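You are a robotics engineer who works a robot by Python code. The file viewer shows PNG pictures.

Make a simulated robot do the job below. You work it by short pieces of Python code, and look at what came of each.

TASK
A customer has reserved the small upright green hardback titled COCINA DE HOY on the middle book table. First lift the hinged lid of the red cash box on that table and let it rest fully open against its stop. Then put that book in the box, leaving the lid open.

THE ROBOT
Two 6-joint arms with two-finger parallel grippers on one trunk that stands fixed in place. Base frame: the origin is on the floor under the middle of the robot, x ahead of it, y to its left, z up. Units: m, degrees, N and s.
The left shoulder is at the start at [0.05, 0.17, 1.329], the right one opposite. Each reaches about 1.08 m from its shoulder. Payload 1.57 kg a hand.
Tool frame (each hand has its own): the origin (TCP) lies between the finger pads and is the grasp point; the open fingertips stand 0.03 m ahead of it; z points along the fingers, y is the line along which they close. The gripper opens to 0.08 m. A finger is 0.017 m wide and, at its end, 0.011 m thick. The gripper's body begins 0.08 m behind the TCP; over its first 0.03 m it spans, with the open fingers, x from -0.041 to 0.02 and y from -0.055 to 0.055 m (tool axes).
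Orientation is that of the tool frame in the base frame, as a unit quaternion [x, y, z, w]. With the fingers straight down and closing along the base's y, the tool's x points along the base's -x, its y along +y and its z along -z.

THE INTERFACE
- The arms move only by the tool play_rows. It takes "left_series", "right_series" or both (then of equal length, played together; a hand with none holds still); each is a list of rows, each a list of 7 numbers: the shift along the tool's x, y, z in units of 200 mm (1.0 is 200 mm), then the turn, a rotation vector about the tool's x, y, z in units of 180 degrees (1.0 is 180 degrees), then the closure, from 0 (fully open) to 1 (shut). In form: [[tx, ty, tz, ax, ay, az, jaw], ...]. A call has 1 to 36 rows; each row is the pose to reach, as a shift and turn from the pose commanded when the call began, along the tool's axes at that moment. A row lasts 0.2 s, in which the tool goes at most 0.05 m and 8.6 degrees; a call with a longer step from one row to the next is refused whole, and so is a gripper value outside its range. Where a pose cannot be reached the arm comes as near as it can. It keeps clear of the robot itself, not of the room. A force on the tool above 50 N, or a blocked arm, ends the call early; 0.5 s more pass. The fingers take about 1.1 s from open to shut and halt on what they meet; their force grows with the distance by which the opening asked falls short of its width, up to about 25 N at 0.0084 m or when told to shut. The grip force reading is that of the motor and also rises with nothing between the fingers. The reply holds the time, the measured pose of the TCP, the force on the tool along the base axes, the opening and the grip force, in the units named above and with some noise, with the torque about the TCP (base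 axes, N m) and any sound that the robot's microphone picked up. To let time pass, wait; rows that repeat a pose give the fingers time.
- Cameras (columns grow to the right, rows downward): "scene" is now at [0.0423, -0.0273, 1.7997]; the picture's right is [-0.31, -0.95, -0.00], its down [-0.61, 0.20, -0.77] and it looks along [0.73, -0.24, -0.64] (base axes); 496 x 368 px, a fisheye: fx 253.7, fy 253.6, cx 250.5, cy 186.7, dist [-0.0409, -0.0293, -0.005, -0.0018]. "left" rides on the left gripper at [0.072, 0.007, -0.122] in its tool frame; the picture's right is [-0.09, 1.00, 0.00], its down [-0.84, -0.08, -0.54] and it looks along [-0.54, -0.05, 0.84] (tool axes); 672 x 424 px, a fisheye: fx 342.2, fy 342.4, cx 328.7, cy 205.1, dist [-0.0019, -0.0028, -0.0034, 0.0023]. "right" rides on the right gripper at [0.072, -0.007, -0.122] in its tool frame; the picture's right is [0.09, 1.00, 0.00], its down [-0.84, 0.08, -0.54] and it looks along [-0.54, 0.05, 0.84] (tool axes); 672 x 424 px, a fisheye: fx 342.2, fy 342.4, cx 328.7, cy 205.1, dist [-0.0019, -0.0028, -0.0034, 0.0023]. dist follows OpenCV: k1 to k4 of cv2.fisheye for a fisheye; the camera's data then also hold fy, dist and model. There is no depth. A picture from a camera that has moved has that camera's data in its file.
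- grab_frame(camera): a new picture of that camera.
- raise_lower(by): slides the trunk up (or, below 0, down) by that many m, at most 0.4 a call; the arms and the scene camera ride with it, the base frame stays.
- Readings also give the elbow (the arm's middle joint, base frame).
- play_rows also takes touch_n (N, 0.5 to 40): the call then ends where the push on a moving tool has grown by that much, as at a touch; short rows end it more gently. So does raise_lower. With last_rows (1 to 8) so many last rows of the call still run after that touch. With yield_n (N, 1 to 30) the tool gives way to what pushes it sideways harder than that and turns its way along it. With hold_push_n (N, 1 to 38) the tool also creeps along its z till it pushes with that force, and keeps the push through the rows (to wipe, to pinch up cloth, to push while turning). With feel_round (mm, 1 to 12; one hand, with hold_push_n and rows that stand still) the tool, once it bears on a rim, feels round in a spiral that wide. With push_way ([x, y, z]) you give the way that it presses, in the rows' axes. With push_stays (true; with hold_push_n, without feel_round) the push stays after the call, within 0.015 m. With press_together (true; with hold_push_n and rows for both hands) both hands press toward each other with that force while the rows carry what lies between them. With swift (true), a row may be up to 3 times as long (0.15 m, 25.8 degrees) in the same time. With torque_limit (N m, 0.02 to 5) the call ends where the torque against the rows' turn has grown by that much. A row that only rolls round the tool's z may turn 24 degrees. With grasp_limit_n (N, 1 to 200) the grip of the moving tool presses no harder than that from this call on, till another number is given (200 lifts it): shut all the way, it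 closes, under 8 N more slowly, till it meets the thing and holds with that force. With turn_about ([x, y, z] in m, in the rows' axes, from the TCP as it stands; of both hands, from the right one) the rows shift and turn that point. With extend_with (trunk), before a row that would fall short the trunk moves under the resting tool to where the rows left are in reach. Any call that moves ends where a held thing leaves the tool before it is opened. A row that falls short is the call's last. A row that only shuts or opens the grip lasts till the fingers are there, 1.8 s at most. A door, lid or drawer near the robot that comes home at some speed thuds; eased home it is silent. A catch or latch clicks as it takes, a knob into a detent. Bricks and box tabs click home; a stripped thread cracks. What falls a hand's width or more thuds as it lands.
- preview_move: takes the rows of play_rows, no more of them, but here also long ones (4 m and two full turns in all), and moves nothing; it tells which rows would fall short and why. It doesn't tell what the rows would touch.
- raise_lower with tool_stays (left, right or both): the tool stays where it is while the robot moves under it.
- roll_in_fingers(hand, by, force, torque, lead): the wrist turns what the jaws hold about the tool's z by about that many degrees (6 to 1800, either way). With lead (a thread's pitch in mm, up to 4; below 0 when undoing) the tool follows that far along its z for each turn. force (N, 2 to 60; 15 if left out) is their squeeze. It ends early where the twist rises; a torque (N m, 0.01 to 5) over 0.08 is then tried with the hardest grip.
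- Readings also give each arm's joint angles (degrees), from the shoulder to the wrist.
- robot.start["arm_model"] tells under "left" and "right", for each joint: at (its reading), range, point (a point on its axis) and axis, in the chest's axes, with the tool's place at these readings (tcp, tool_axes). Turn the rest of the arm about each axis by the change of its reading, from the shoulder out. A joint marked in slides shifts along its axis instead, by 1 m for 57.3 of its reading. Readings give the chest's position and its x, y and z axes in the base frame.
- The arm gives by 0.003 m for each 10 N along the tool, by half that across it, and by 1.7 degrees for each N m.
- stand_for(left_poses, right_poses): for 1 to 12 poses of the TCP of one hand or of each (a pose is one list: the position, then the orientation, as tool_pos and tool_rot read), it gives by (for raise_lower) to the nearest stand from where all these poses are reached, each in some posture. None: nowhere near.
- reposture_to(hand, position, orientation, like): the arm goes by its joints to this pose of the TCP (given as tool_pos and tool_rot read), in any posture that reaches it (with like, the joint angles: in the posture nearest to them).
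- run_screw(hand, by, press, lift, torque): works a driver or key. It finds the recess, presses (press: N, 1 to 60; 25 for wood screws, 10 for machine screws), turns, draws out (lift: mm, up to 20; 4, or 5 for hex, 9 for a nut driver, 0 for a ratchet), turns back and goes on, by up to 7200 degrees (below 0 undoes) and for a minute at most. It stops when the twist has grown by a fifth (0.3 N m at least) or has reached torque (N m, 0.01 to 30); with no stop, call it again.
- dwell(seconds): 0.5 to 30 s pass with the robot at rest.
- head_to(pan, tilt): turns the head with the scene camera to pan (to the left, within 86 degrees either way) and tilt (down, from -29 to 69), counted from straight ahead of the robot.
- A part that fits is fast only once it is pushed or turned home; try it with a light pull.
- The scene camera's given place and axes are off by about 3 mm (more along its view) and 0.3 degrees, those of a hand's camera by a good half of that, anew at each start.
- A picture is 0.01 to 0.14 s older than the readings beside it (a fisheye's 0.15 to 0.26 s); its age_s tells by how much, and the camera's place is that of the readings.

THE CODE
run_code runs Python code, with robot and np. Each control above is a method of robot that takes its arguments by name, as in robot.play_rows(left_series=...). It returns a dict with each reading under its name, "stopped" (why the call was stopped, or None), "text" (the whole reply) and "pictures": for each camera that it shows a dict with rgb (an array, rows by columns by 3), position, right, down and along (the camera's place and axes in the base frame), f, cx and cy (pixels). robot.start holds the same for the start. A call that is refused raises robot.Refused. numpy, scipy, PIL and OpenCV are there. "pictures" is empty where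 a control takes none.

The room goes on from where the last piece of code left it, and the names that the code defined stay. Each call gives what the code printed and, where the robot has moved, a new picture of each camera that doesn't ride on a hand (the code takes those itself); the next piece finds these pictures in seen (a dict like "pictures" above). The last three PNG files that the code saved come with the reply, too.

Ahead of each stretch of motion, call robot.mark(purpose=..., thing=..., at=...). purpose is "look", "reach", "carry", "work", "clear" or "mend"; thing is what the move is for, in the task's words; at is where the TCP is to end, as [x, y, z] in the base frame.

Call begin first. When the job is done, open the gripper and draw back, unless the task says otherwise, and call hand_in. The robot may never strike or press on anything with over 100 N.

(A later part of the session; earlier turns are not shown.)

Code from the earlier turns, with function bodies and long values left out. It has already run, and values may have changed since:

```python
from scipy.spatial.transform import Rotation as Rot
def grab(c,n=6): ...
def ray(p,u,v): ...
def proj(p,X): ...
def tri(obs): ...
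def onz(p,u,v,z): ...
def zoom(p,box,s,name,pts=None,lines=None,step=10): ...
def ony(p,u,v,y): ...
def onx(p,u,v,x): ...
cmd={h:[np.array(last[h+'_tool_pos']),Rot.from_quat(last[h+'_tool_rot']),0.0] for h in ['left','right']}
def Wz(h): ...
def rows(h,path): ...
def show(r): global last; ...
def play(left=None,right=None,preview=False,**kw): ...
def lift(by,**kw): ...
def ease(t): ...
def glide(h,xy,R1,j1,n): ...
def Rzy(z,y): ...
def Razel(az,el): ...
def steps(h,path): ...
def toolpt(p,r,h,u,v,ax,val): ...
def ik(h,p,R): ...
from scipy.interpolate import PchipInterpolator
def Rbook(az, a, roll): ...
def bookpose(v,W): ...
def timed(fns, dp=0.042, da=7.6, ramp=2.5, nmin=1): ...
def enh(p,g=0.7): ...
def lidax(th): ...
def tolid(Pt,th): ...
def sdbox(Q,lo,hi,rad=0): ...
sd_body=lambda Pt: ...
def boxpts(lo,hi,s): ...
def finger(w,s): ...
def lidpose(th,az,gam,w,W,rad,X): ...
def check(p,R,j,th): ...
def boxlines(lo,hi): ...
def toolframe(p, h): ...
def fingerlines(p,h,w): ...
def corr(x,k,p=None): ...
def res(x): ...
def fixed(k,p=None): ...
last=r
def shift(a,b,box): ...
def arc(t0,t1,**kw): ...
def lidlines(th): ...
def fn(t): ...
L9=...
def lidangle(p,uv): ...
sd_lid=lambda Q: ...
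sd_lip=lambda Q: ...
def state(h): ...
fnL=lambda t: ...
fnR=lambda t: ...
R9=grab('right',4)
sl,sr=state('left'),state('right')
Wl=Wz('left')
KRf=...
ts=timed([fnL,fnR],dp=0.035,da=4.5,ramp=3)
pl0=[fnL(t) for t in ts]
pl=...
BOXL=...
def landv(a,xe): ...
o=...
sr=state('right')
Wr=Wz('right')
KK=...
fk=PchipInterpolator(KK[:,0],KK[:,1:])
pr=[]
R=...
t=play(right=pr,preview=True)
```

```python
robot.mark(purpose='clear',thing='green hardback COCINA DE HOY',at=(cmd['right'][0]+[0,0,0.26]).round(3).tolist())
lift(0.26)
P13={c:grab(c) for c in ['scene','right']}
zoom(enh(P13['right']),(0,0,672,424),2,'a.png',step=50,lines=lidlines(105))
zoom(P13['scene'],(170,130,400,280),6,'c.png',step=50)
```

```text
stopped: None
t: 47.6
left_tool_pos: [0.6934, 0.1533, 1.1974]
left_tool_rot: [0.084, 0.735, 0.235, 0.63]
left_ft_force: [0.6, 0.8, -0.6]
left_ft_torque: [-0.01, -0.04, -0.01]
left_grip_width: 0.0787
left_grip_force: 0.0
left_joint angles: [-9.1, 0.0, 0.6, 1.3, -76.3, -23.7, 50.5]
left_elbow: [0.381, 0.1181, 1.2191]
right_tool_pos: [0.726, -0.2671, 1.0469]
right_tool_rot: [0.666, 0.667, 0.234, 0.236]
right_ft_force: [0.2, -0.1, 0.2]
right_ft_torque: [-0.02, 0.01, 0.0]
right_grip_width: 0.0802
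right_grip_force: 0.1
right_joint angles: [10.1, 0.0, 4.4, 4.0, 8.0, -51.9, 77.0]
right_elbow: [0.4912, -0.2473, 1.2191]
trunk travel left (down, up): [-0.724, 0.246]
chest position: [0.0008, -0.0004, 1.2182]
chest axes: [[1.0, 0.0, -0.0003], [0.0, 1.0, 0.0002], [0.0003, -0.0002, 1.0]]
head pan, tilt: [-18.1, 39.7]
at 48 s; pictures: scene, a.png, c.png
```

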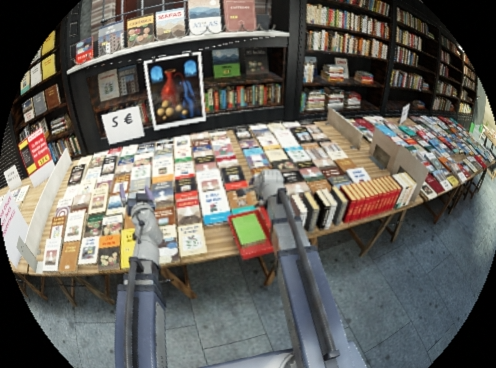

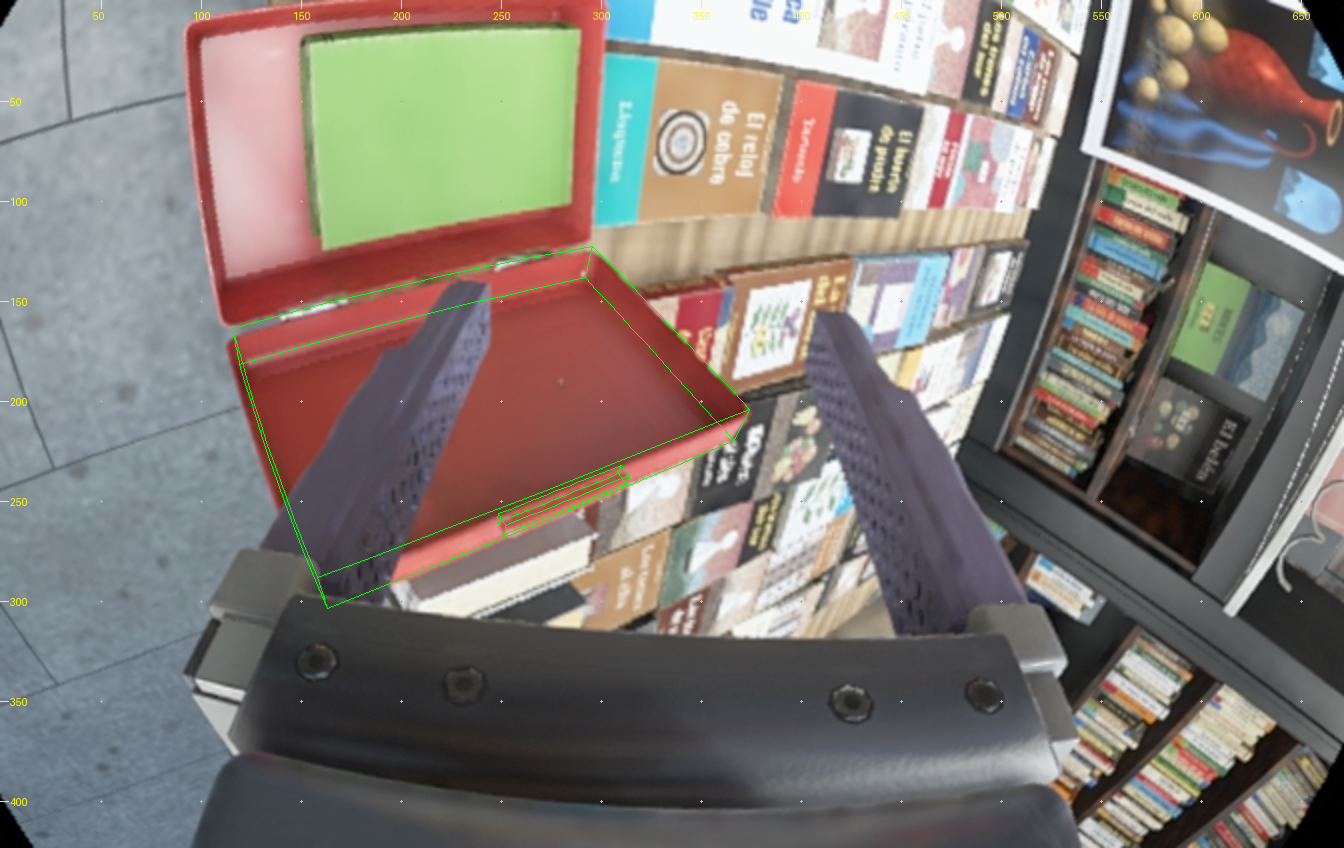

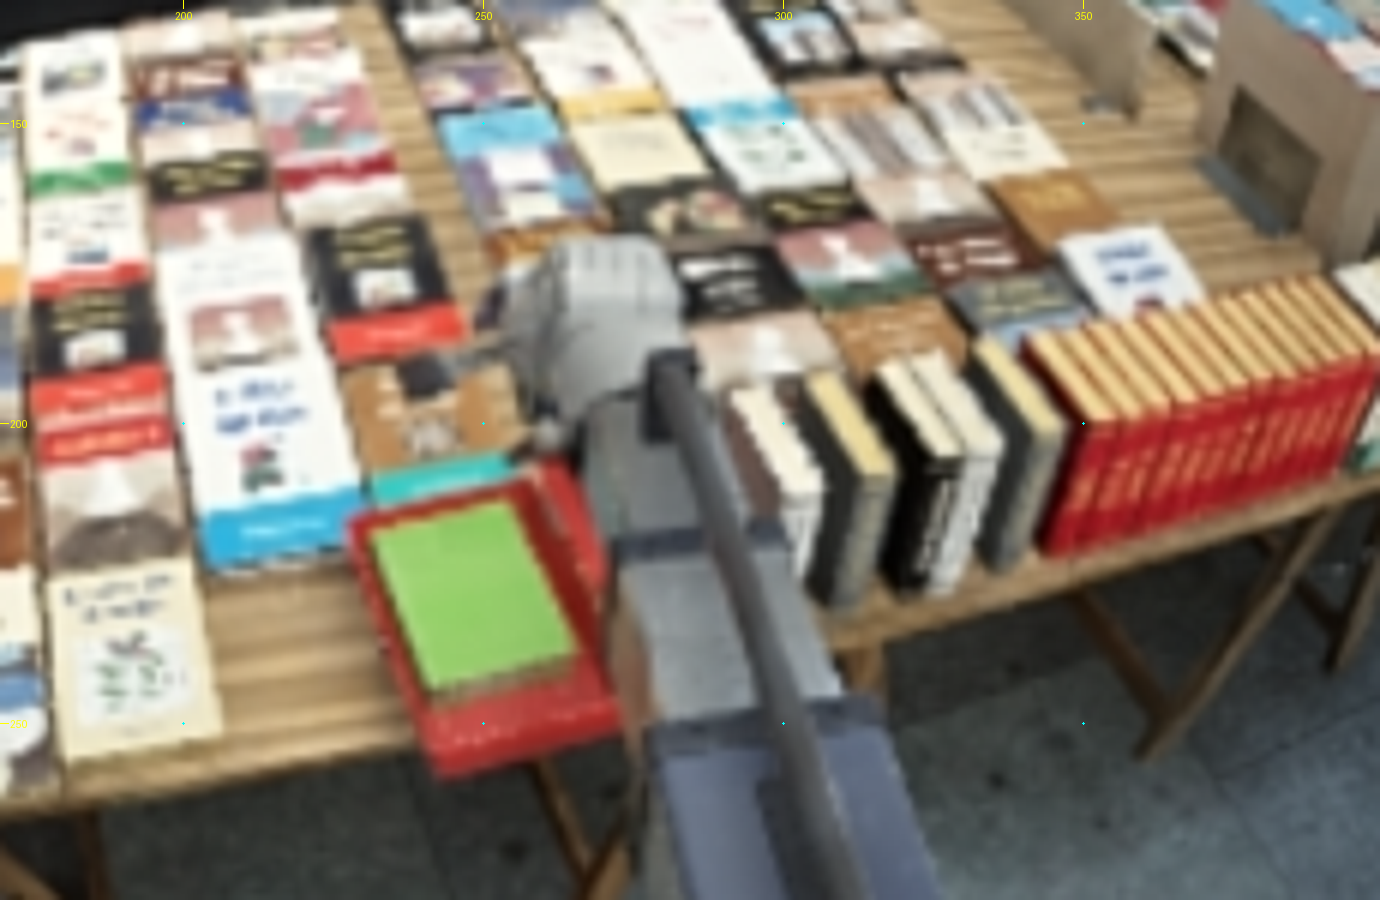

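Request:
hand_in()

```text
Handed in.
```

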